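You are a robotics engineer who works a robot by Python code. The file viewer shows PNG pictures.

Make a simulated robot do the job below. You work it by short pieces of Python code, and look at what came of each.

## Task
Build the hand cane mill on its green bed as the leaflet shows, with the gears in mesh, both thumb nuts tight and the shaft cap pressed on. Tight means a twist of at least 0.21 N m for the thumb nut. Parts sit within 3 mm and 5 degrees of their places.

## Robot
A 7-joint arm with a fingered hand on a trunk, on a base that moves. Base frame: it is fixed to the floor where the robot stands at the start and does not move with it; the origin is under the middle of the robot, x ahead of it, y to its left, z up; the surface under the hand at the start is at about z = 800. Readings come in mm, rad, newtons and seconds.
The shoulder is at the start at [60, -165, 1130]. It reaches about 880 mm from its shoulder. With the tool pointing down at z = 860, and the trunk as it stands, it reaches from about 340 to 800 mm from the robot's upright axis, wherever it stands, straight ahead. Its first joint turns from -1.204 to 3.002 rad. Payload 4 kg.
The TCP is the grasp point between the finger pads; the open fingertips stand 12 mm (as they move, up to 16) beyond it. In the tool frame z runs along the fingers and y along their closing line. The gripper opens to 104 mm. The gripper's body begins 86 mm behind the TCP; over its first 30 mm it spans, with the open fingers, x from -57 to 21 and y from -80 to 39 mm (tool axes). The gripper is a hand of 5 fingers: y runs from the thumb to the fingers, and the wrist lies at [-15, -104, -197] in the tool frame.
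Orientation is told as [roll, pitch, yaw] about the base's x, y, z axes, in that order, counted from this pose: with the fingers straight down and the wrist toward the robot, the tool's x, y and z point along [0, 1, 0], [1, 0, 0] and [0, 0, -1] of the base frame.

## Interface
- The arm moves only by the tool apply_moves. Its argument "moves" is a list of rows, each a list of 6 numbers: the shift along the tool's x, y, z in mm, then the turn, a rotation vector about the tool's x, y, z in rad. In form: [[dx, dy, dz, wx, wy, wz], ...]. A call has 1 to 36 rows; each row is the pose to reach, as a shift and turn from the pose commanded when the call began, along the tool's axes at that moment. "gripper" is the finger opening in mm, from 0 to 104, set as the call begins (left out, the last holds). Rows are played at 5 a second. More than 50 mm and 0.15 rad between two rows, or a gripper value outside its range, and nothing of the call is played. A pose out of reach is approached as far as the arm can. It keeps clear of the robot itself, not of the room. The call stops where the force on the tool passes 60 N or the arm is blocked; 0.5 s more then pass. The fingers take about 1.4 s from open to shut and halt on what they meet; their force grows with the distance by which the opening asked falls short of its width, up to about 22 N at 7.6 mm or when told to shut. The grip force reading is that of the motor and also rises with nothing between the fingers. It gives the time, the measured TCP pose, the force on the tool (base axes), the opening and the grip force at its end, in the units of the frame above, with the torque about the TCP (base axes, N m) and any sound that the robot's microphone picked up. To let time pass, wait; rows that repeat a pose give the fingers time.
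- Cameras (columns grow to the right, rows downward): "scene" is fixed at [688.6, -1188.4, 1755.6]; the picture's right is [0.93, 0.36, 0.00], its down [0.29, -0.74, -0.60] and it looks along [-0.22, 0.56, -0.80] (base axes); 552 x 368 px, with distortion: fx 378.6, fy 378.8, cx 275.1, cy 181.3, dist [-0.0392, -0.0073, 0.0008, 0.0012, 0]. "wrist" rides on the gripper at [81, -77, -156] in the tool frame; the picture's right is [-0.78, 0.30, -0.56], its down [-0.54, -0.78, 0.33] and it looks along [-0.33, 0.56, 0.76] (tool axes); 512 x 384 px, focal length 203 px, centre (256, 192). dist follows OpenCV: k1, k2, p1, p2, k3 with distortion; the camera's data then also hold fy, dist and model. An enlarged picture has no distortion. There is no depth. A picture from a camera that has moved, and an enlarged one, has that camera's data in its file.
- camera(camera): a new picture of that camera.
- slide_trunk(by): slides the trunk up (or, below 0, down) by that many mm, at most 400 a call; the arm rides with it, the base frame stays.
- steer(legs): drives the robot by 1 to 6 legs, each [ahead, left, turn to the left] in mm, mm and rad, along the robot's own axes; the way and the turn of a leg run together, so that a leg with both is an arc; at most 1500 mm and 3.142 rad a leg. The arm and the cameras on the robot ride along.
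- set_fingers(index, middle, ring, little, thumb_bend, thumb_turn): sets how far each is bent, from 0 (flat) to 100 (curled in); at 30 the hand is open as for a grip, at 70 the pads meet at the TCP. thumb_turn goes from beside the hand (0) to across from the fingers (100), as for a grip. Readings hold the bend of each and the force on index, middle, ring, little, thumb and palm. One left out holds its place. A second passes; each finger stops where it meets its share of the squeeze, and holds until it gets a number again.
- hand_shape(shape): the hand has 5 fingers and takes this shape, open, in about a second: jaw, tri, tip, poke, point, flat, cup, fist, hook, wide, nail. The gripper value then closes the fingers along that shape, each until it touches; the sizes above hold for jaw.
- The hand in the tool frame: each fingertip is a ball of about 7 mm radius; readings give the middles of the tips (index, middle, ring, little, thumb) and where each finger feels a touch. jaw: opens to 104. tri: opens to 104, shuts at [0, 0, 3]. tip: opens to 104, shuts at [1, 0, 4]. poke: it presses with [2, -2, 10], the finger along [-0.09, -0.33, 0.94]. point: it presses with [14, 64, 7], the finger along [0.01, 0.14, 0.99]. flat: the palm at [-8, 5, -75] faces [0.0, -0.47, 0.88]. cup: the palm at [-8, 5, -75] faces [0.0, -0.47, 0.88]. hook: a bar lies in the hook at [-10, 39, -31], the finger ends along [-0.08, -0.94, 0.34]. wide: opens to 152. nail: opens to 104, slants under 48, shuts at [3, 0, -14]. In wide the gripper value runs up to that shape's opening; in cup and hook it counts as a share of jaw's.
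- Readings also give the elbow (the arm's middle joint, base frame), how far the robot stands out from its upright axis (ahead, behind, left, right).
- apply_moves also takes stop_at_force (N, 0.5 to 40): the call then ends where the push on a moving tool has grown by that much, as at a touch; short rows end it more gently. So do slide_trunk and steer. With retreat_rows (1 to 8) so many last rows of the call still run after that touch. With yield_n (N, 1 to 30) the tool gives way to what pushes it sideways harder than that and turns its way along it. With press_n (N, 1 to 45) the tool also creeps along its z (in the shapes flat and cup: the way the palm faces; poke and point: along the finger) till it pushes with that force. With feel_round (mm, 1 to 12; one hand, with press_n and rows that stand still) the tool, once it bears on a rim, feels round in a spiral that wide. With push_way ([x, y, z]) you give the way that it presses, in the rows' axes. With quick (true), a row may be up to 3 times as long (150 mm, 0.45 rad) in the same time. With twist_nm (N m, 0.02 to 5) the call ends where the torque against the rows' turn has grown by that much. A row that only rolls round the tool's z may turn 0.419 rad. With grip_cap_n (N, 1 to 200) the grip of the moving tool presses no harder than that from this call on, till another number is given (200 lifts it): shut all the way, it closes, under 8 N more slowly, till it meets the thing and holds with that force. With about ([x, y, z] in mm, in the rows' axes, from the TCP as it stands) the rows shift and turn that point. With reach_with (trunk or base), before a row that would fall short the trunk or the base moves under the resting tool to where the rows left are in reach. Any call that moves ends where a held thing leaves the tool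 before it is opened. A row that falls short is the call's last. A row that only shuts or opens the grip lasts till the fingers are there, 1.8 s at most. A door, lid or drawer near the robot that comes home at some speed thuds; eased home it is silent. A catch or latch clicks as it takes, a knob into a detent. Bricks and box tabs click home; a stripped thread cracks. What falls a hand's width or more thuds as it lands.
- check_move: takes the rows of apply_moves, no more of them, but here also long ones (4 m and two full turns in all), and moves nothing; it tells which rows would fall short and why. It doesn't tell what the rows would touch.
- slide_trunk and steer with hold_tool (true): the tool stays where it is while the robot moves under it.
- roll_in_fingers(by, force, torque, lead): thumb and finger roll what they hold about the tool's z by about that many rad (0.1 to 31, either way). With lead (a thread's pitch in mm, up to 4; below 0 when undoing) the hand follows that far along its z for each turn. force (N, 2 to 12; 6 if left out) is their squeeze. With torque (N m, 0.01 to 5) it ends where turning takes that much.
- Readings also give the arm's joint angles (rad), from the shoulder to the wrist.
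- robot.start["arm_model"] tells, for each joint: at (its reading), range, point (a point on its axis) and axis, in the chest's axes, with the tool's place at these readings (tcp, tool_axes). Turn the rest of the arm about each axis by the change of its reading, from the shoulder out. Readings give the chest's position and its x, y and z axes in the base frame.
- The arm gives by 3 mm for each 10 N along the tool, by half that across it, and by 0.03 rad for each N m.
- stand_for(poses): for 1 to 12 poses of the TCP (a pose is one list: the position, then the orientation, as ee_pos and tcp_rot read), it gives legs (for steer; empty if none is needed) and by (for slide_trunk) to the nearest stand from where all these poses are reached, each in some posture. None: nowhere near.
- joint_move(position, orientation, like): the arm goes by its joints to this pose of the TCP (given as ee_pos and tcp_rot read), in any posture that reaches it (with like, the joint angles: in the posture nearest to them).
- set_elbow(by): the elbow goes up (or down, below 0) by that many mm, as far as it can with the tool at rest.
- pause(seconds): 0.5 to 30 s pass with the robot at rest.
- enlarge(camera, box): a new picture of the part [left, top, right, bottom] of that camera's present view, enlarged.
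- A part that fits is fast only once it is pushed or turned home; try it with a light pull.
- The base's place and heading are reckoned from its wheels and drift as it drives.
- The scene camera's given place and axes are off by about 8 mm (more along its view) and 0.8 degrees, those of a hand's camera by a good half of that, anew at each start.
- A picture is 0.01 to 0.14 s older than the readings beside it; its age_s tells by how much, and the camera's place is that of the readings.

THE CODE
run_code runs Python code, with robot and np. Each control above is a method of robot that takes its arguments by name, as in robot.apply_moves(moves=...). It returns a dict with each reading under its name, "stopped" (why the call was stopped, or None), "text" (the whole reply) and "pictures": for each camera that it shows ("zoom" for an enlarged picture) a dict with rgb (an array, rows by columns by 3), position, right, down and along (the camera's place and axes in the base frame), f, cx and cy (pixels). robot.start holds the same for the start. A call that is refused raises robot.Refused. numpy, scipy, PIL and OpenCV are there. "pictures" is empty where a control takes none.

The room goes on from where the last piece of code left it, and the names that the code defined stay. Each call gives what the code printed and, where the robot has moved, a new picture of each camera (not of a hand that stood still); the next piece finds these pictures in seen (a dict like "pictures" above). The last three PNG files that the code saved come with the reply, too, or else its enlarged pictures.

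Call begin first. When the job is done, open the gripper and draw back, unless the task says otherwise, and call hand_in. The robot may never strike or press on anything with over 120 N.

Request:
begin()

```text
The code runs in /workdir/runs/start0.
t: 0.0
ee_pos: [303.0, -424.7, 1188.4]
tcp_rot: [0.003, 0.0, 0.002]
force: [0.5, -0.2, 0.1]
ft_torque: [0.02, -0.01, 0.01]
width: 103.2
gripper_force: 0.0
shape: jaw
bend: [30.0, 30.0, 30.0, 30.0, 30.0, 97.0]
finger forces: [0.0, 0.0, 0.1, 0.0, 0.1, 0.0]
fingertips: [[6.0, 58.4, 2.0], [-11.3, 59.6, 4.6], [-27.9, 58.9, 0.4], [-42.8, 57.1, -19.2], [-0.2, -58.6, 2.3]]
joint angles: [-0.293, 1.449, 1.389, 1.974, 1.682, -2.009, 0.312]
elbow: [58.6, -504.5, 1108.6]
trunk travel left (down, up): [-625.0, 285.0]
robot x, y, heading: [0.1, -0.3, -0.003]
stands out: [380.0, 240.0, 240.0, 570.0]
chest position: [0.5, -3.3, 1129.6]
chest axes: [[1.0, 0.0, -0.0007], [0.0, 1.0, 0.0041], [0.0007, -0.0041, 1.0]]
at 0 s; pictures: scene, wrist
```

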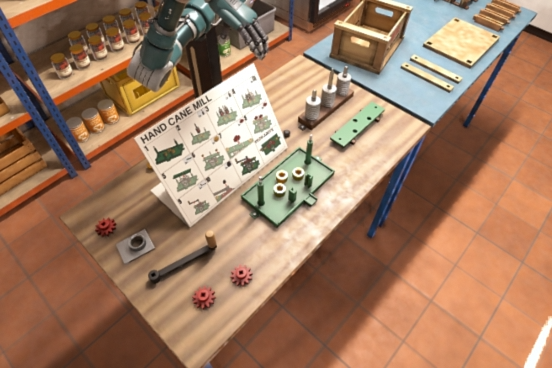

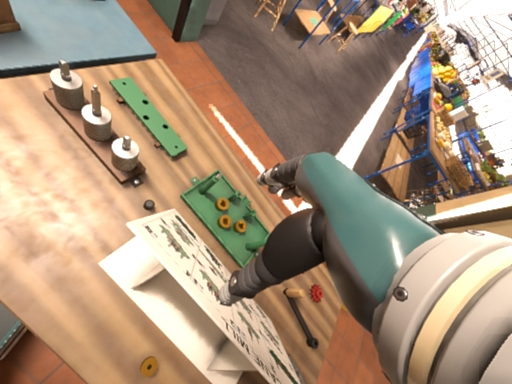

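```python
from PIL import Image
import json
print({k:v for k,v in robot.start.items() if k not in ('pictures','text')})
for c,p in robot.start['pictures'].items():
    print(c,{k:v for k,v in p.items() if k!='rgb'})
r=robot.enlarge(camera='scene',box=[130,55,300,230])
print(r['text'])
Image.fromarray(r['pictures']['zoom']['rgb']).save('leaf.png')
print({k:v for k,v in r['pictures']['zoom'].items() if k!='rgb'}, r['pictures']['zoom']['rgb'].shape)
```

```text
{'stopped': None, 't': 0.0, 'ee_pos': [303.0, -424.7, 1188.4], 'tcp_rot': [0.003, 0.0, 0.002], 'force': [0.5, -0.2, 0.1], 'ft_torque': [0.02, -0.01, 0.01], 'width': 103.2, 'gripper_force': 0.0, 'shape': 'jaw', 'bend': [30.0, 30.0, 30.0, 30.0, 30.0, 97.0], 'finger forces': [0.0, 0.0, 0.1, 0.0, 0.1, 0.0], 'fingertips': [[6.0, 58.4, 2.0], [-11.3, 59.6, 4.6], [-27.9, 58.9, 0.4], [-42.8, 57.1, -19.2], [-0.2, -58.6, 2.3]], 'joint angles': [-0.293, 1.449, 1.389, 1.974, 1.682, -2.009, 0.312], 'elbow': [58.6, -504.5, 1108.6], 'trunk travel left (down, up)': [-625.0, 285.0], 'robot x, y, heading': [0.1, -0.3, -0.003], 'stands out': [380.0, 240.0, 240.0, 570.0], 'chest position': [0.5, -3.3, 1129.6], 'chest axes': [[1.0, 0.0, -0.0007], [0.0, 1.0, 0.0041], [0.0007, -0.0041, 1.0]], 'arm_model': {'at': [-0.29287, 1.4488, 1.38858, 1.97467, 1.6825, -2.00975, 0.31154], 'range': [[-1.15192, 2.96706], [-0.40143, 2.56563], [-2.56563, 2.56563], [0.03491, 2.51327], [-2.86234, 2.86234], [-2.00713, 2.00713], [-3.00197, 3.00197]], 'point': [[59.3, -90.3, 0.3], [59.3, -160.3, 0.6], [55.7, -261.6, -10.9], [56.4, -500.3, -19.9], [103.6, -490.4, 72.6], [197.6, -428.7, 258.9], [230.7, -429.0, 215.0]], 'axis': [[0.0, -1.0, 0.0041], [-0.9576, 0.0012, 0.2881], [-0.035, -0.993, -0.1124], [-0.8899, -0.0202, 0.4557], [0.432, 0.2836, 0.8561], [0.2447,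 -0.9505, 0.1914], [0.6022, -0.0057, -0.7983]], 'slides': [False, False, False, False, False, False, False], 'tcp': [302.1, -415.1, 61.6], 'tool_axes': [[0.0, 1.0, -0.0072], [1.0, 0.0, 0.0005], [0.0005, -0.0072, -1.0]]}}
scene {'position': array([  688.6, -1188.4,  1755.6]), 'right': array([0.9321, 0.3621, 0.    ]), 'down': array([ 0.2884, -0.7423, -0.6048]), 'along': array([-0.219 ,  0.5638, -0.7963]), 'f': 378.6, 'cx': 275.1, 'cy': 181.3, 'fy': 378.8, 'dist': array([-0.0392, -0.0073,  0.0008,  0.0012,  0.    ]), 'model': 'radial', 'age_s': 0.108}
wrist {'position': array([ 227.7, -343.4, 1344.3]), 'right': array([ 0.297 , -0.7772,  0.5547]), 'down': array([-0.7771, -0.5343, -0.3326]), 'along': array([ 0.5549, -0.3323, -0.7627]), 'f': 202.7, 'cx': 256.0, 'cy': 192.0, 'age_s': 0.12}
2.11 times; it has an f, cx and cy of its own
{'position': array([  688.6, -1188.4,  1755.6]), 'right': array([0.9321, 0.3621, 0.    ]), 'down': array([ 0.2884, -0.7423, -0.6048]), 'along': array([-0.219 ,  0.5638, -0.7963]), 'f': 797.0, 'cx': 404.4, 'cy': 269.1, 'age_s': 0.108} (372, 552, 3)
at 0 s; pictures: leaf.png
```

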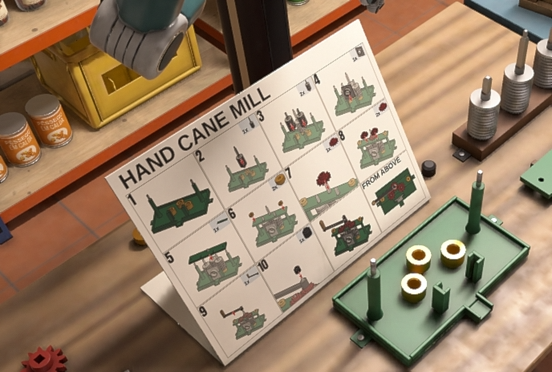

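```python
import cv2
def zoom(cam,box,name=None):
    r=robot.enlarge(camera=cam,box=[int(b) for b in box]); p=r['pictures']['zoom']
    if name: Image.fromarray(p['rgb']).save(name)
    return p
def ray(p,u,v):
    x=(u-p['cx'])/p['f']; y=(v-p['cy'])/p.get('fy',p['f'])
    if 'dist' in p:
        K=np.eye(3); xy=cv2.undistortPoints(np.array([[[x,y]]],float),K,np.array(p['dist']))[0,0]; x,y=xy
    d=p['right']*x+p['down']*y+p['along']
    return d/np.linalg.norm(d)
def atz(p,u,v,z):
    d=ray(p,u,v); return p['position']+d*(z-p['position'][2])/d[2]
def proj(p,X):
    X=np.asarray(X,float); d=X-p['position']
    x=d@p['right']/(d@p['along']); y=d@p['down']/(d@p['along'])
    if 'dist' in p:
        k1,k2,p1,p2,k3=p['dist']; r2=x*x+y*y; k=1+k1*r2+k2*r2**2+k3*r2**3
        x,y=x*k+2*p1*x*y+p2*(r2+2*x*x), y*k+p1*(r2+2*y*y)+2*p2*x*y
    return np.stack([x*p['f']+p['cx'],y*p.get('fy',p['f'])+p['cy']],-1)
sc0=robot.start['pictures']['scene']
# mosaic of the leaflet at 6x
tiles=[]
for top in range(55,230,50):
    for left in range(125,300,80):
        tiles.append(zoom('scene',[left,top,left+92,top+61]))
print([ (t['f'],t['cx'],t['cy']) for t in tiles[:3]], tiles[0]['rgb'].shape)
def mosaic(tiles):
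    f=tiles[0]['f']
    x0=min(-t['cx'] for t in tiles); y0=min(-t['cy'] for t in tiles)
    W=int(max(-t['cx']+t['rgb'].shape[1] for t in tiles)-x0)+2; H=int(max(-t['cy']+t['rgb'].shape[0] for t in tiles)-y0)+2
    M=np.zeros((H,W,3),np.uint8)
    for t in tiles:
        s=f/t['f']
        A=np.array([[s,0,-t['cx']*s-x0],[0,s,-t['cy']*s-y0]])
        w=cv2.warpAffine(t['rgb'],A,(W,H),flags=cv2.INTER_CUBIC); m=cv2.warpAffine(np.ones(t['rgb'].shape[:2],np.uint8)*255,A,(W,H))
        M[m==255]=w[m==255]
    p=dict(tiles[0]); p['rgb']=M; p['cx']=-x0; p['cy']=-y0
    return p
ML=mosaic(tiles); Image.fromarray(ML['rgb']).save('leaf.png'); print(ML['rgb'].shape)
```

```text
[(2225.5, 894.4, 754.4), (2256.0, 421.0, 759.7), (2253.9, -58.9, 759.4)] (372, 552, 3)
(1272, 1509, 3)
at 0 s; pictures: leaf.png
```

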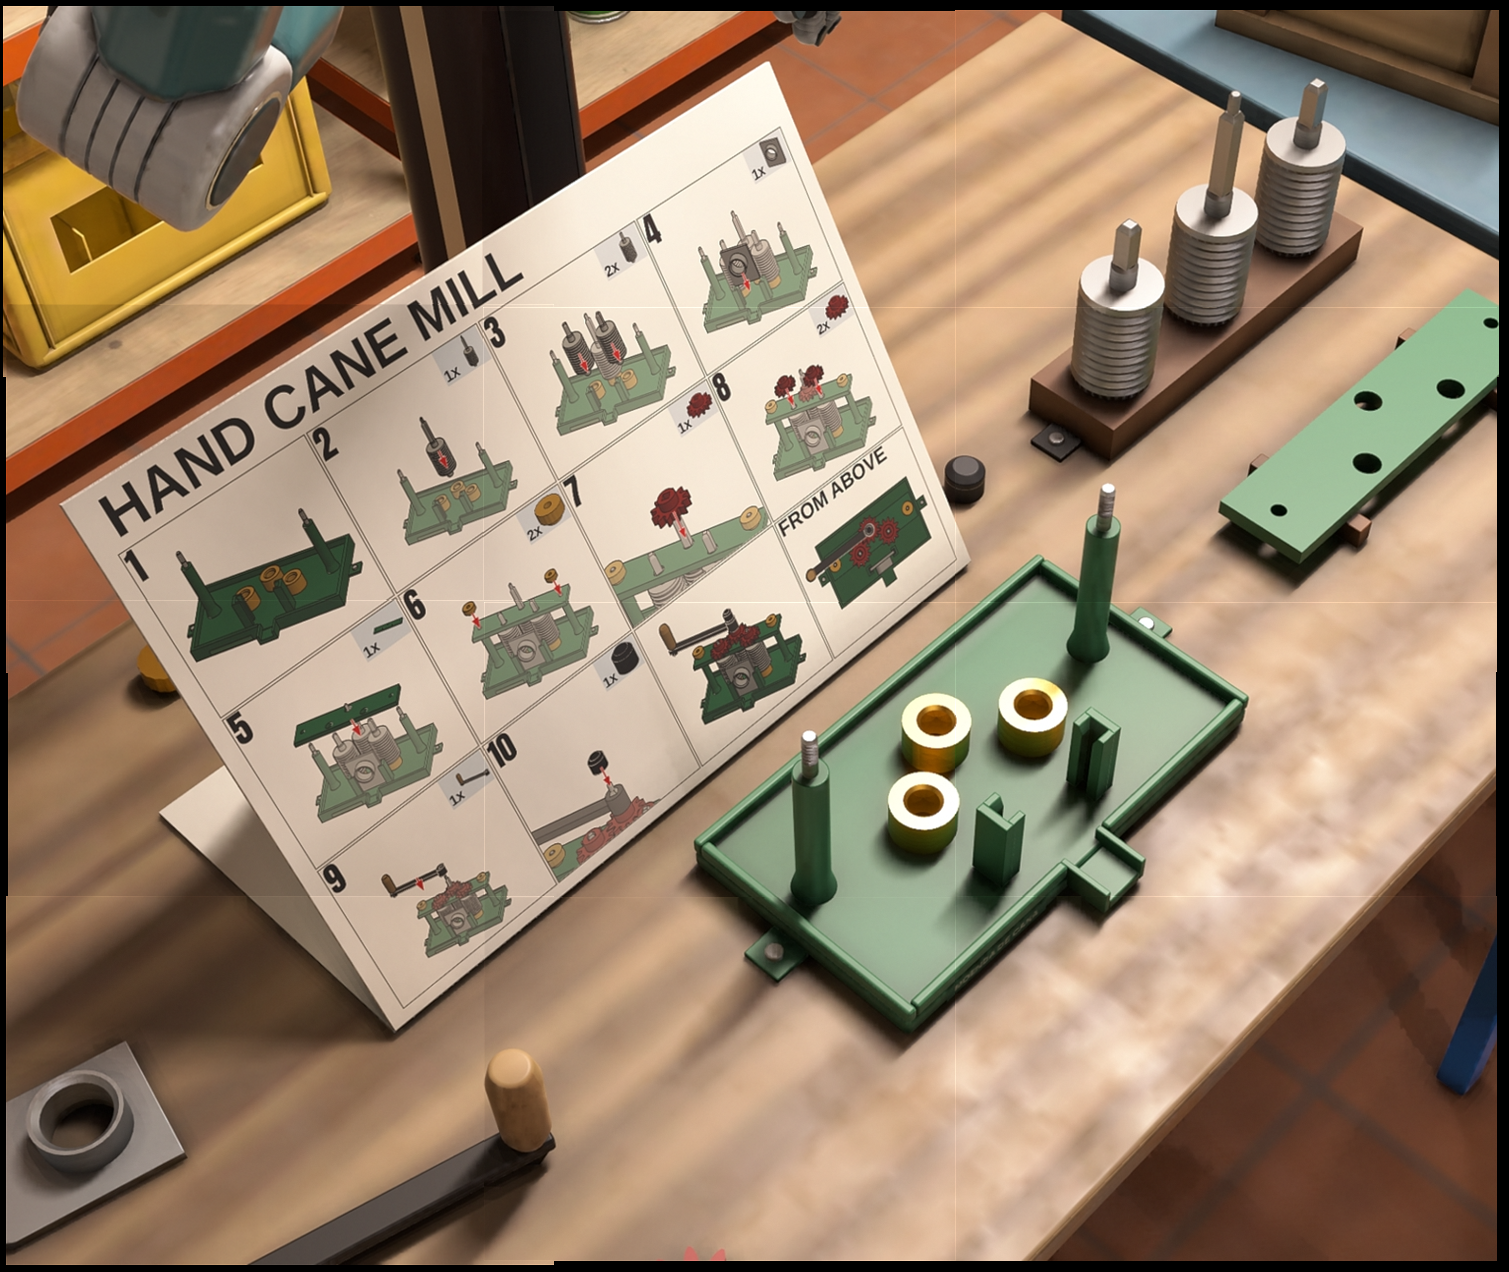

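```python
src=np.float32([[62,503],[768,62],[970,567],[396,1031]])
W,H=2000,1500
Hm=cv2.getPerspectiveTransform(src,np.float32([[0,0],[W,0],[W,H],[0,H]]))
rect=cv2.warpPerspective(ML['rgb'],Hm,(W,H),flags=cv2.INTER_CUBIC)
Image.fromarray(rect).save('rect.png')
def scene_mosaic(l,t,r,b):
    tiles=[]
    for top in range(t,b,52):
        for left in range(l,r,82):
            tiles.append(zoom('scene',[left,top,left+92,top+61]))
    return mosaic(tiles)
M2=scene_mosaic(85,205,270,315); Image.fromarray(M2['rgb']).save('m2.png')
M3=scene_mosaic(270,55,400,160); Image.fromarray(M3['rgb']).save('m3.png')
```

```text
Traceback (most recent call last):
  File "code3", line 13, in <module>
    M2=scene_mosaic(85,205,270,315); Image.fromarray(M2['rgb']).save('m2.png')
  File "code3", line 11, in scene_mosaic
    tiles.append(zoom('scene',[left,top,left+92,top+61]))
                 ~~~~^^^^^^^^^^^^^^^^^^^^^^^^^^^^^^^^^^^
  File "code2", line 4, in zoom
    r=robot.enlarge(camera=cam,box=[int(b) for b in box]); p=r['pictures']['zoom']
Refused: 370 is not a number from 0 to 368
at 0 s; pictures: rect.png
```

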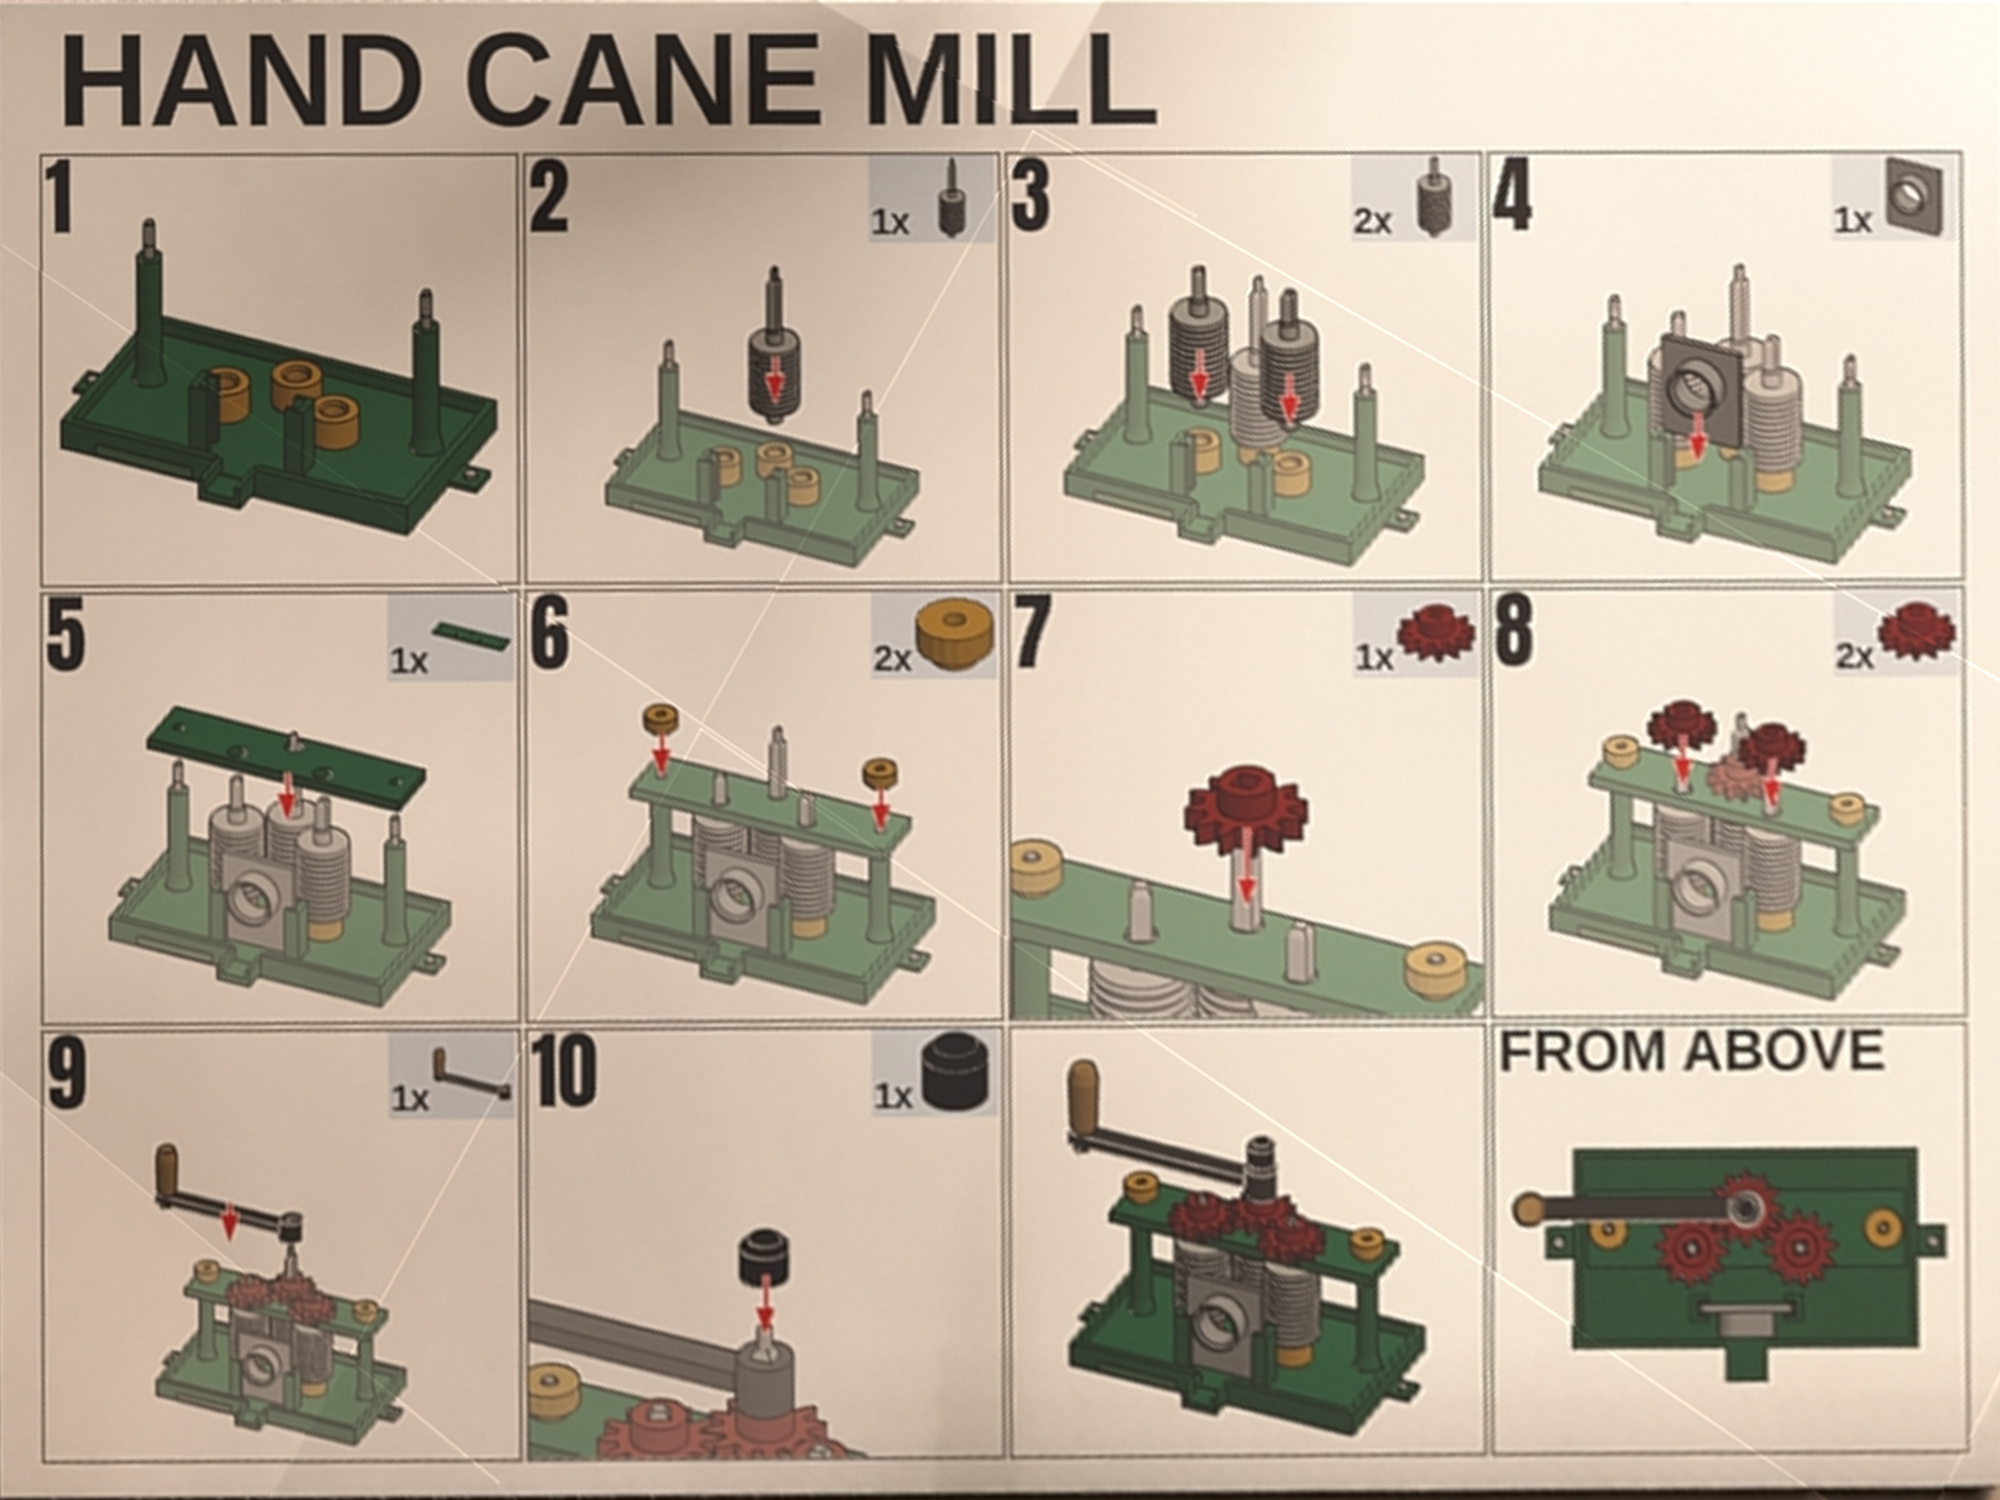

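```python
def scene_mosaic(l,t,r,b):
    tiles=[]
    for top in range(t,b-9,52):
        for left in range(l,r-10,82):
            top=min(top,368-61); left=min(left,552-92)
            tiles.append(zoom('scene',[left,top,left+92,top+61]))
    return mosaic(tiles)
M2=scene_mosaic(85,205,259,318); Image.fromarray(M2['rgb']).save('m2.png')
M3=scene_mosaic(235,55,409,168); Image.fromarray(M3['rgb']).save('m3.png')
w0=robot.start['pictures']['wrist']
z=zoom('wrist',[0,40,340,384],'w.png')
```

```text
at 0 s; pictures: m2.png, m3.png, w.png
```

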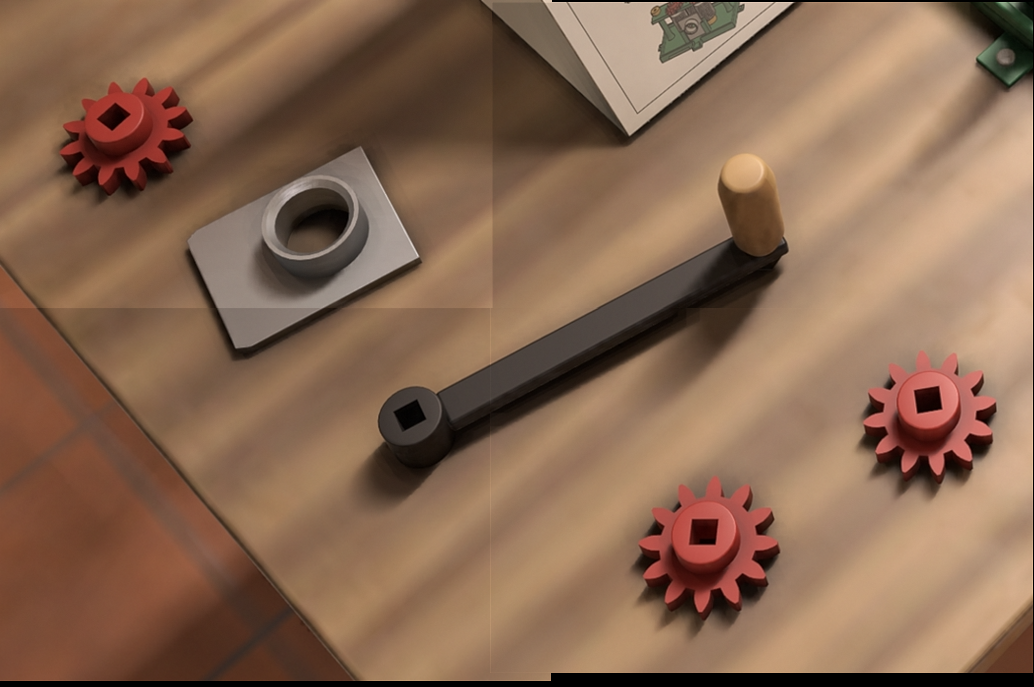

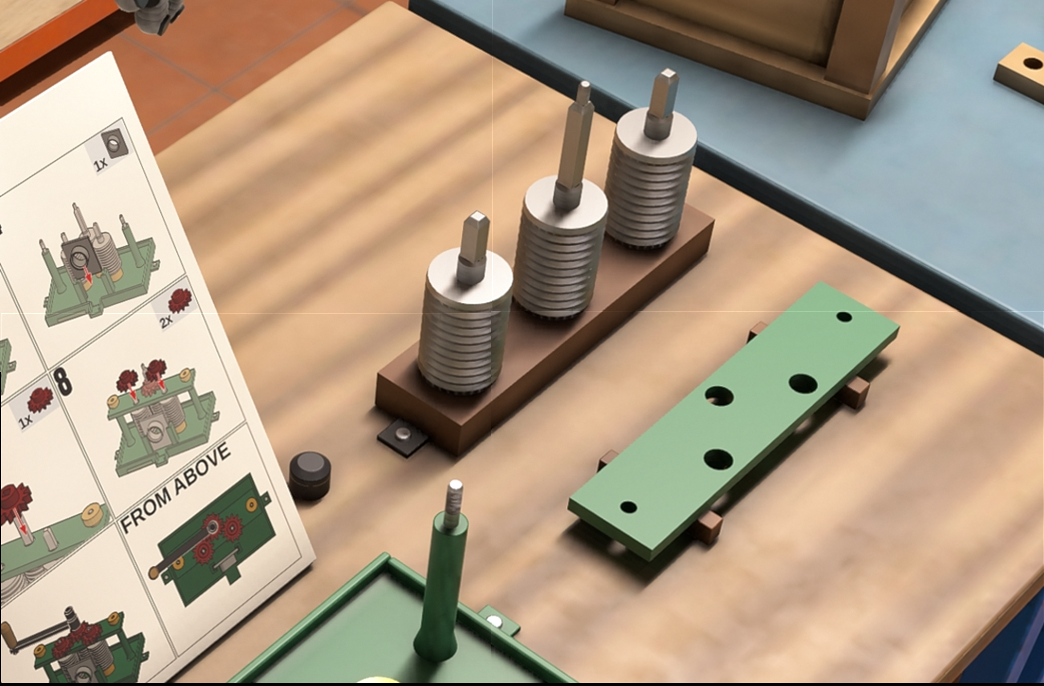

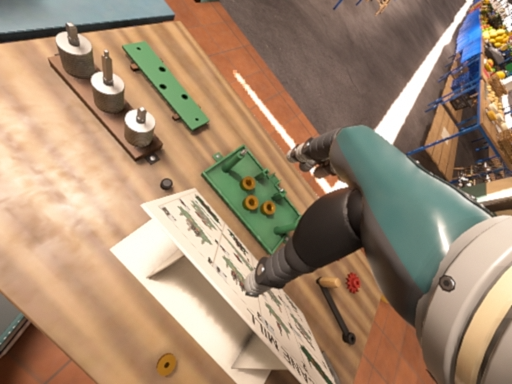

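```python
np.set_printoptions(precision=1,suppress=True,linewidth=150)
def tri(obs):
    A=np.zeros((3,3));b=np.zeros(3)
    for p,u,v in obs:
        d=ray(p,u,v); M=np.eye(3)-np.outer(d,d); A+=M; b+=M@p['position']
    X=np.linalg.solve(A,b)
    res=[np.linalg.norm(np.cross(X-p['position'],ray(p,u,v))) for p,u,v in obs]
    return X,np.array(res)
print('bush back',tri([(ML,937,718),(z,250,203)]))
print('bush L(-y)',tri([(ML,924,799),(z,269,207)]))
print('bush R',tri([(ML,1033,703),(z,248,183)]))
print('cap',tri([(ML,965,466),(z,166,184)]))
print('nut',tri([(ML,160,668),(z,166,364)]))
print('leaf top R',tri([(ML,768,62),(z,141,205)]))
for n,(p,u,v,h) in dict(gearA=(M2,114,117,820),gearB=(M2,704,530,820),gearC=(M2,928,398,820),feed=(M2,310,215,815),crankhub=(M2,410,413,820),handle=(M2,743,172,870),
  leafBL=(ML,396,1031,800),leafBR=(ML,970,567,800),leafback=(ML,160,817,800),
  bed1=(ML,700,865,800),bed2=(ML,912,1033,800),bed3=(ML,1247,715,800),
  r1=(M3,470,270,890),r2=(M3,567,200,890),r3=(M3,657,130,890),
  p1=(M3,628,507,820),p2=(M3,844,317,820),tabcorner=(M3,392,2,800),tc2=(sc0,61,216,800),tc3=(sc0,431,126,800),tc4=(sc0,205,368,800)).items():
    print(n,atz(p,u,v,h))
```

```text
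bush back (array([ 447.4, -505.6,  839.5]), array([1.3, 1.3]))
bush L(-y) (array([ 461.8, -557.3,  841.3]), array([3.3, 3.3]))
bush R (array([ 491.2, -478.6,  840.5]), array([1.2, 1.2]))
cap (array([ 393.8, -321.5,  832.1]), array([0.5, 0.5]))
nut (array([  49.2, -548.4,  744.7]), array([64.7, 64.7]))
leaf top R (array([ 283.3, -324.6, 1079.5]), array([0.6, 0.6]))
gearA [  25.3 -848.9  820. ]
gearB [ 391.1 -928.2  820. ]
gearC [ 456.3 -837.9  820. ]
feed [ 142.3 -858.2  815. ]
crankhub [ 243.5 -928.2  820. ]
handle [ 345.3 -787.5  870. ]
leafBL [ 256.3 -758.   800. ]
leafBR [ 414.6 -366.3  800. ]
leafback [  76.4 -688.4  800. ]
bed1 [ 355.3 -613.   800. ]
bed2 [ 494.1 -666.9  800. ]
bed3 [ 593.5 -413.7  800. ]
r1 [ 445.2 -197.3  890. ]
r2 [ 479.8 -117.   890. ]
r3 [512.4 -33.5 890. ]
p1 [ 570.9 -277.9  820. ]
p2 [651.6 -75.7 820. ]
tabcorner [280.5 159.5 800. ]
tc2 [-127.5 -866.8  800. ]
tc3 [857.3 -76.3 800. ]
tc4 [  470.8 -1078.7   800. ]
at 0 s; pictures: none, as the robot has not moved
```

```python
import time
from scipy.spatial.transform import Rotation as Rot
R0=np.array([[0,1,0],[1,0,0],[0,0,-1]],float).T
def Rof(rpy): return Rot.from_euler('xyz',rpy).as_matrix()@R0
def rpy_of(R): return Rot.from_matrix(R@R0.T).as_euler('xyz')
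S={'last':robot.start}
def upd(r):
    if 'ee_pos' in r: S['last']=r
    return r
def pose():
    r=S['last']; return np.array(r['ee_pos'],float),Rof(r['tcp_rot'])
def brief(r=None):
    r=r or S['last']
    print('t',r['t'],'pos',r['ee_pos'],'rot',r['tcp_rot'],'F',r['force'],'T',r['ft_torque'],'w',r['width'],'gf',r['gripper_force'],'ff',r['finger forces'],'stop',r['stopped'])
def rows_to(P,R,step=40,astep=0.12,start=None):
    p,Rc=start or pose()
    d=Rc.T@(np.asarray(P,float)-p); w=Rot.from_matrix(Rc.T@R).as_rotvec()
    n=max(1,int(np.ceil(max(np.linalg.norm(d)/step,np.linalg.norm(w)/astep))))
    return [list(map(float,np.r_[d,w]*(i+1)/n)) for i in range(n)]
def go(P=None,R=None,step=40,astep=0.12,quiet=False,**kw):
    p,Rc=pose()
    P=p if P is None else np.asarray(P,float); R=Rc if R is None else R
    while True:
        rows=rows_to(P,R,step,astep)
        r=upd(robot.apply_moves(moves=rows[:36],**kw))
        if len(rows)<=36 or r['stopped']: break
    if not quiet or r['stopped']: brief(r)
    return r
def chk(P,R):
    rows=rows_to(P,R,100,0.3); return robot.check_move(moves=rows)['text']
p,R=pose()
print(chk([280,-425,1230],Rof([0,0.35,0])))
print(chk([280,-425,1230],Rof([0,0.0,-0.7])))
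print(chk([280,-425,1230],Rof([0,0.0,0.7])))
```

```text
would fall short: row 1, 2 (row 1: joint 6 at its end (1 is at the shoulder); short by 15.0 mm and 0.105 rad; another posture of the arm reaches the last pose; with reach_with the robot looks for a place from which the rows are in reach)
fingertips at the last pose, as now bent (base frame): [[333.0, -418.0, 1207.0], [334.0, -435.0, 1206.0], [335.0, -452.0, 1210.0], [340.0, -467.0, 1228.0], [224.0, -424.0, 1248.0]]
would fall short: row 2, 3 (row 2: joint 1, 6 at its end (1 is at the shoulder); short by 15.0 mm and 0.227 rad; another posture of the arm reaches the last pose; with reach_with the robot looks for a place from which the rows are in reach)
fingertips at the last pose, as now bent (base frame): [[328.0, -457.0, 1227.0], [318.0, -470.0, 1226.0], [307.0, -483.0, 1230.0], [296.0, -493.0, 1249.0], [235.0, -386.0, 1228.0]]
would fall short: row 3 (row 3: joint 1, 6 at its end (1 is at the shoulder); short by 7.0 mm and 0.087 rad; another posture of the arm reaches the last pose; with reach_with the robot looks for a place from which the rows are in reach)
fingertips at the last pose, as now bent (base frame): [[320.0, -382.0, 1227.0], [332.0, -394.0, 1226.0], [343.0, -407.0, 1230.0], [351.0, -420.0, 1249.0], [235.0, -462.0, 1228.0]]
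at 0 s; pictures: scene, wrist
```

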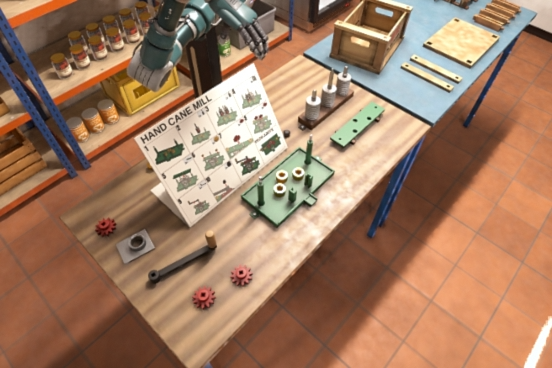

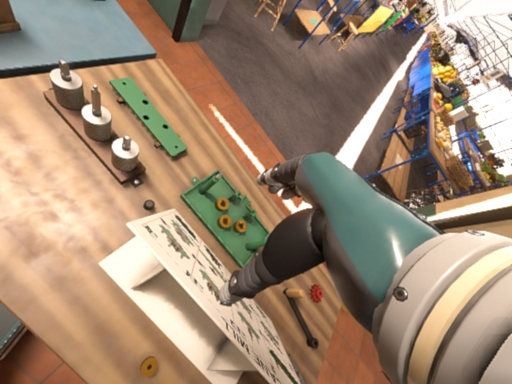

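```python
print(atz(w0,149,367,812), atz(ML,160,668,806))
r=upd(robot.slide_trunk(by=250)); brief(r); print(r['elbow'],r['joint angles'])
print(chk([303,-425,1330],Rof([0,0.35,0])))
```

```text
[ 119.6 -495.4  812. ] [  24.5 -604.2  806. ]
t 3.5 pos [304.1, -424.3, 1436.9] rot [0.003, 0.002, 0.002] F [0.6, -0.4, -0.8] T [0.0, 0.03, -0.02] w 103.2 gf 0.1 ff [0.1, 0.0, 0.0, 0.1, 0.0, 0.0] stop None
[56.0, -507.8, 1357.4] [-0.298, 1.454, 1.395, 1.97, 1.686, -2.011, 0.314]
every row is in reach
fingertips at the last pose, as now bent (base frame): [[355.0, -419.0, 1309.0], [356.0, -436.0, 1308.0], [357.0, -453.0, 1312.0], [362.0, -468.0, 1330.0], [246.0, -424.0, 1350.0]]
at 3 s; pictures: scene, wrist
```

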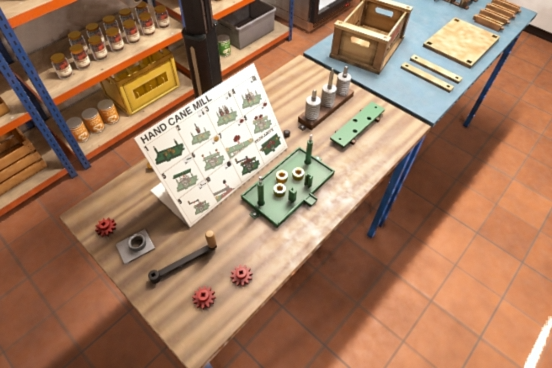

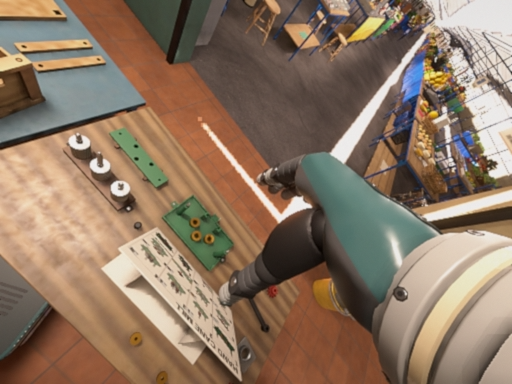

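```python
w1=seen['wrist']
print(atz(w1,325,293,0),atz(w1,325,293,200),atz(w1,283,222,0),atz(w1,203,122,0),atz(w1,178,62,0))
go([303,-425,1300],Rof([0,0.5,0]))
print(S['last']['elbow'],S['last']['joint angles'])
```

```text
[  806.6 -2200.9     0. ] [  733.9 -1967.6   200. ] [ 1261.9 -1453.4     0. ] [1724.4 -231.     0. ] [2186.8  303.9    0. ]
t 5.6 pos [302.7, -425.4, 1303.4] rot [0.002, 0.498, 0.004] F [0.3, 0.1, 0.8] T [-0.01, 0.03, 0.0] w 103.7 gf 0.0 ff [0.0, 0.0, 0.1, 0.0, 0.0, 0.1] stop None
[44.8, -504.9, 1349.0] [-0.649, 1.415, 1.23, 1.998, 1.649, -2.004, 0.307]
at 6 s; pictures: scene, wrist
```

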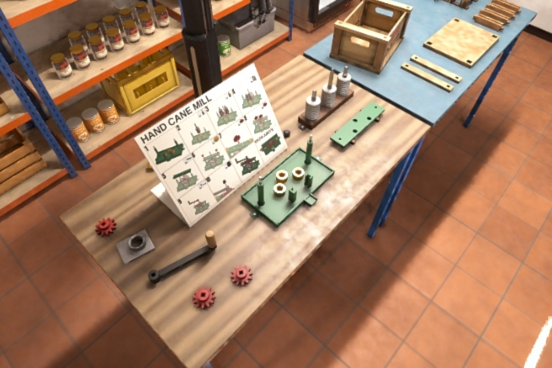

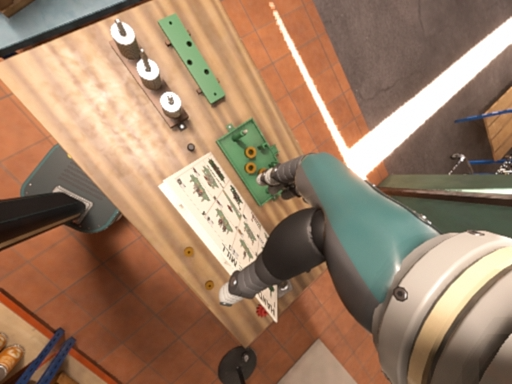

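```python
w2=seen['wrist']
for n,(u,v,h) in dict(stand=(237,365,20),grey1=(318,340,0),grey2=(278,383,0),grey3=(362,383,0),wall=(380,188,0),shelfA=(0,290,100),shelfB=(120,383,100),nut1=(189,251,812),nut2=(209,284,812),base1=(120,215,150),base2=(90,232,150),base3=(22,190,150),base4=(57,146,150),tcA=(0,62,800),tcB=(245,346,800),tcC=(217,0,800)).items(): print(n,atz(w2,u,v,h))
def topview(p,z,x0,x1,y0,y1,s):
    # rows: x decreasing downward ; cols: y decreasing rightward
    xs=np.arange(x1,x0,-s); ys=np.arange(y1,y0,-s)
    X=np.stack(np.broadcast_arrays(xs[:,None],ys[None,:],np.array(float(z))),-1)
    uv=proj(p,X).astype(np.float32); front=((X-p['position'])@p['along'])>0
    im=cv2.remap(p['rgb'],uv[...,0],uv[...,1],cv2.INTER_CUBIC); im[~front]=0
    return im
def gridify(im,x0,x1,y0,y1,s,g):
    im=im.copy()
    for x in np.arange(np.ceil(x0/g)*g,x1,g):
        r=int((x1-x)/s); cv2.line(im,(0,r),(im.shape[1],r),(0,255,255),1); cv2.putText(im,str(int(x)),(2,r-2),0,0.4,(255,255,0),1)
    for y in np.arange(np.ceil(y0/g)*g,y1,g):
        c=int((y1-y)/s); cv2.line(im,(c,0),(c,im.shape[0]),(0,255,255),1); cv2.putText(im,str(int(y)),(c+2,12),0,0.4,(255,255,0),1)
    return im
a=(-2000,2500,-3000,1500,6)
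Image.fromarray(np.hstack([gridify(topview(w2,0,*a),*a,500),gridify(topview(seen['scene'],0,*a),*a,500)])).save('top.png')
go([330,-425,1330],Rof([-0.5,0.4,-0.3]))
```

```text
stand [ -723.3 -1499.5    20. ]
grey1 [ -312.3 -2176.9     0. ]
grey2 [ -777.9 -1990.7     0. ]
grey3 [ -534.1 -3034.6     0. ]
wall [ 1258.3 -1963.5     0. ]
shelfA [-664.2   57.9  100. ]
shelfB [-970.1 -740.3  100. ]
nut1 [ 120.7 -491.9  812. ]
nut2 [  54.3 -609.9  812. ]
base1 [ -59.3 -196.   150. ]
base2 [-209.1 -124.5  150. ]
base3 [-160.5  222.5  150. ]
base4 [104.2 223.5 150. ]
tcA [309.4 129.2 800. ]
tcB [ -98.3 -868.5  800. ]
tcC [ 826.  -137.3  800. ]
t 6.8 pos [316.1, -426.1, 1315.5] rot [-0.257, 0.472, -0.163] F [0.8, -0.5, 0.0] T [-0.01, 0.0, 0.0] w 103.7 gf 0.0 ff [0.0, 0.0, 0.0, 0.0, 0.0, 0.0] stop None
at 7 s; pictures: scene, wrist, top.png
```

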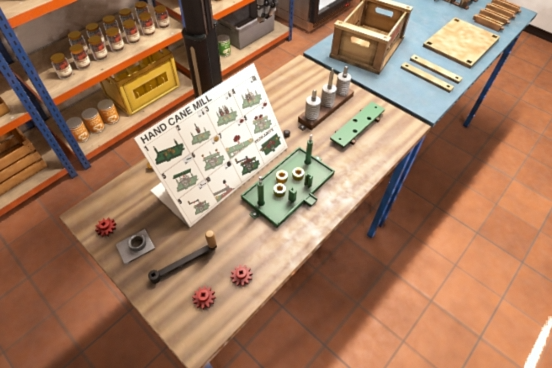

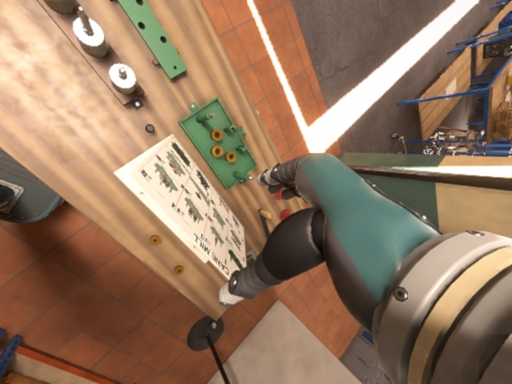

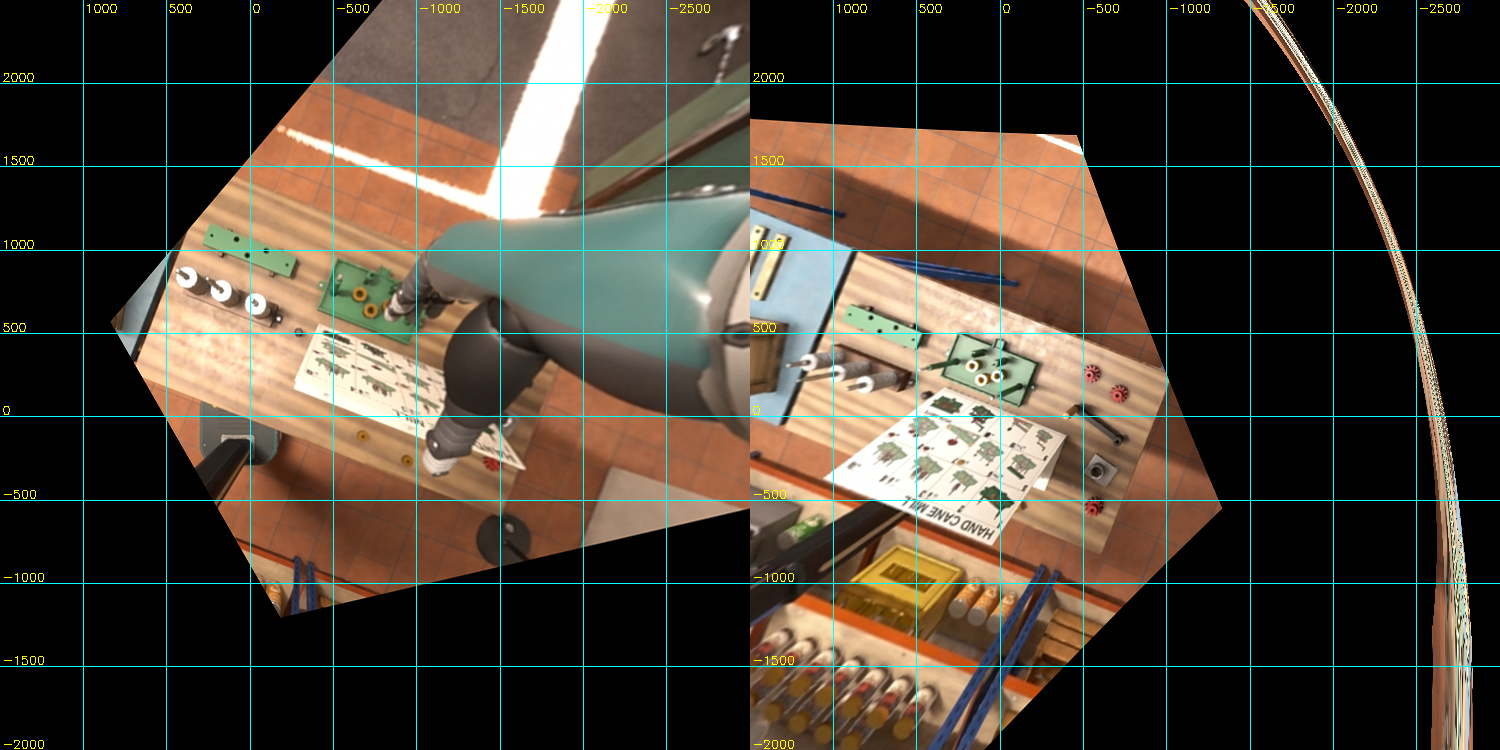

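```python
AM=robot.start['arm_model']
q0=np.array(AM['at']);JP=np.array(AM['point']);JA=np.array(AM['axis']);JA/=np.linalg.norm(JA,axis=1)[:,None];QR=np.array(AM['range'])
def fk(q,chest=None):
    r=S['last']; cp=np.array(r['chest position']) if chest is None else chest[0]; CA=np.array(r['chest axes']).T if chest is None else chest[1]
    R=np.eye(3);t=np.zeros(3);pts=[]
    for i in range(7):
        pts.append(R@JP[i]+t)
        Ri=Rot.from_rotvec(JA[i]*(q[i]-q0[i])).as_matrix()
        t=R@(JP[i]-Ri@JP[i])+t; R=R@Ri
    P=R@np.array(AM['tcp'])+t; RT=R@np.array(AM['tool_axes']).T
    return CA@P+cp,CA@RT,np.array(pts)@CA.T+cp
P,R,pts=fk(S['last']['joint angles']); print(P,rpy_of(R)*1000,pts); brief()
TH=np.arctan2(-0.369,0.929)
nv=np.array([np.cos(TH),np.sin(TH),0]); tv=np.array([-np.sin(TH),np.cos(TH),0]); Zv=np.array([0,0,1.])
def W_(n,t,z): return nv*n+tv*t+Zv*z
def NT(X): X=np.asarray(X); return np.array([X@nv,X@tv,X[2]])
print(chk([450,-150,1150],Rof([0,0,TH])))
go([450,-150,1150],Rof([0,0,TH])); print(S['last']['elbow'],S['last']['joint angles'],S['last']['chest position'])
```

```text
[ 315.9 -420.7 1317. ] [-259.4  468.7 -162.9] [[  60.3  -96.  1387.8]
 [  60.3 -166.  1387.8]
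 [  56.3 -267.8 1383. ]
 [  64.3 -506.6 1382.3]
 [ 150.2 -479.6 1434.8]
 [ 316.5 -384.2 1537.7]
 [ 324.9 -397.  1484.9]]
t 6.8 pos [316.1, -426.1, 1315.5] rot [-0.257, 0.472, -0.163] F [0.8, -0.5, 0.0] T [-0.01, 0.0, 0.0] w 103.7 gf 0.0 ff [0.0, 0.0, 0.0, 0.0, 0.0, 0.0] stop None
every row is in reach
fingertips at the last pose, as now bent (base frame): [[507.0, -164.0, 1148.0], [501.0, -180.0, 1146.0], [495.0, -196.0, 1150.0], [488.0, -209.0, 1169.0], [396.0, -127.0, 1148.0]]
t 9.6 pos [451.0, -148.3, 1148.2] rot [0.0, -0.002, -0.375] F [-1.6, 0.4, 0.2] T [0.03, -0.03, 0.01] w 103.7 gf 0.0 ff [0.0, 0.0, 0.0, 0.0, 0.1, 0.0] stop None
[284.1, -390.0, 1513.0] [-1.014, 2.384, 0.778, 2.351, 0.939, -1.272, 2.08] [3.0, -3.3, 1388.1]
at 10 s; pictures: scene, wrist
```

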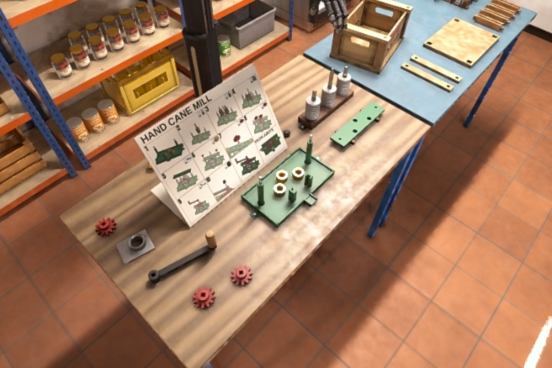

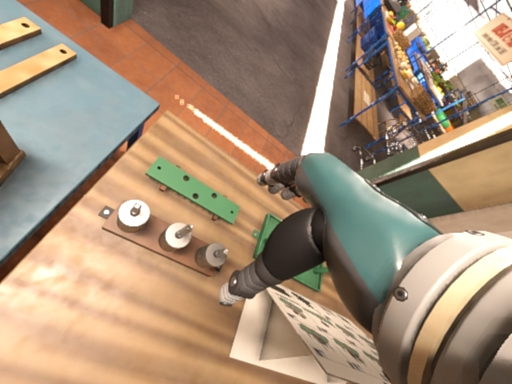

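```python
def goc(P,R=None,tol=0.4,n=3,**kw):
    R=pose()[1] if R is None else R
    r=go(P,R,quiet=True,**kw)
    for i in range(n):
        p,Rc=pose()
        if r['stopped'] or (np.linalg.norm(p-P)<tol and np.linalg.norm(Rot.from_matrix(Rc.T@R).as_rotvec())<0.004): break
        r=go(P,R,quiet=True)
    brief(r); return r
def zs(X,half=46,name=None,cam='scene'):
    p=cur(cam); u,v=proj(p,X); H,W=p['rgb'].shape[:2]
    hw=half; hh=half*H/W
    l=int(round(np.clip(u-hw,0,W-2*hw))); t=int(round(np.clip(v-hh,0,H-2*hh-1)))
    z=zoom(cam,[l,t,l+int(2*hw),t+int(round(2*hh))],name); z['tcp']=pose(); return z
def cur(cam):
    if cam=='scene': return sc0
    key=S['last']['t']
    if S.get('wt')!=key:
        S['w']=robot.camera(camera='wrist')['pictures']['wrist']; S['wt']=key
    return S['w']
def save(name,*ims,cols=2):
    ims=[i['rgb'] if isinstance(i,dict) else i for i in ims]
    h=max(i.shape[0] for i in ims); w=max(i.shape[1] for i in ims)
    cols=min(cols,len(ims)); rows=(len(ims)+cols-1)//cols
    M=np.zeros((h*rows,w*cols,3),np.uint8)
    for k,i in enumerate(ims): M[(k//cols)*h:(k//cols)*h+i.shape[0],(k%cols)*w:(k%cols)*w+i.shape[1]]=i
    Image.fromarray(M).save(name)
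RN=Rof([0,0,TH])
goc(W_(640,-40,1100),RN); goc(W_(640,-40,1010),RN)
ims=[]
for sh in ['jaw','tri','tip','nail']:
    upd(robot.hand_shape(shape=sh)); r=upd(robot.apply_moves(moves=[[0]*6]*3,gripper=30))
    print(sh,r['width'],r['fingertips'],r['bend'])
    ims+= [zs(pose()[0]+[0,0,50],70), zs(pose()[0],100,cam='wrist')]
save('a.png',*ims,cols=4); print(S['last']['elbow'])
```

```text
t 13.1 pos [579.3, -273.0, 1100.6] rot [0.001, -0.002, -0.383] F [-0.8, 0.5, 0.1] T [0.03, 0.01, 0.03] w 103.8 gf 0.0 ff [0.0, 0.1, 0.1, 0.1, 0.0, 0.1] stop None
t 15.5 pos [581.2, -272.9, 1018.9] rot [0.003, -0.001, -0.373] F [-1.1, -0.5, 0.3] T [0.03, 0.02, -0.01] w 103.8 gf 0.1 ff [0.0, 0.0, 0.1, 0.0, 0.1, 0.1] stop None
jaw 31.3 [[6.4, 21.6, 3.9], [-10.7, 21.7, 4.6], [-27.2, 23.2, -0.1], [-42.6, 25.2, -12.0], [0.0, -23.1, 2.4]] [59.0, 59.0, 58.0, 58.0, 58.0, 100.0]
tri 30.3 [[8.7, 21.8, 4.0], [-9.6, 21.6, 4.3], [-25.6, -7.5, -56.7], [-37.1, -8.3, -62.5], [0.2, -23.1, 3.3]] [58.0, 58.0, 95.0, 96.0, 58.0, 100.0]
tip 29.8 [[0.0, 22.5, 3.7], [-9.4, -3.4, -48.0], [-25.5, -7.6, -54.5], [-36.5, -8.4, -61.2], [0.4, -22.9, 2.7]] [58.0, 93.0, 95.0, 96.0, 58.0, 100.0]
nail 29.8 [[2.4, 22.2, -13.9], [-10.0, -4.3, -46.0], [-24.8, -7.6, -55.2], [-36.5, -8.4, -61.2], [2.4, -22.5, -15.0]] [70.0, 93.0, 95.0, 96.0, 50.0, 100.0]
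[330.4, -347.3, 1486.9]
at 28 s; pictures: scene, wrist
```

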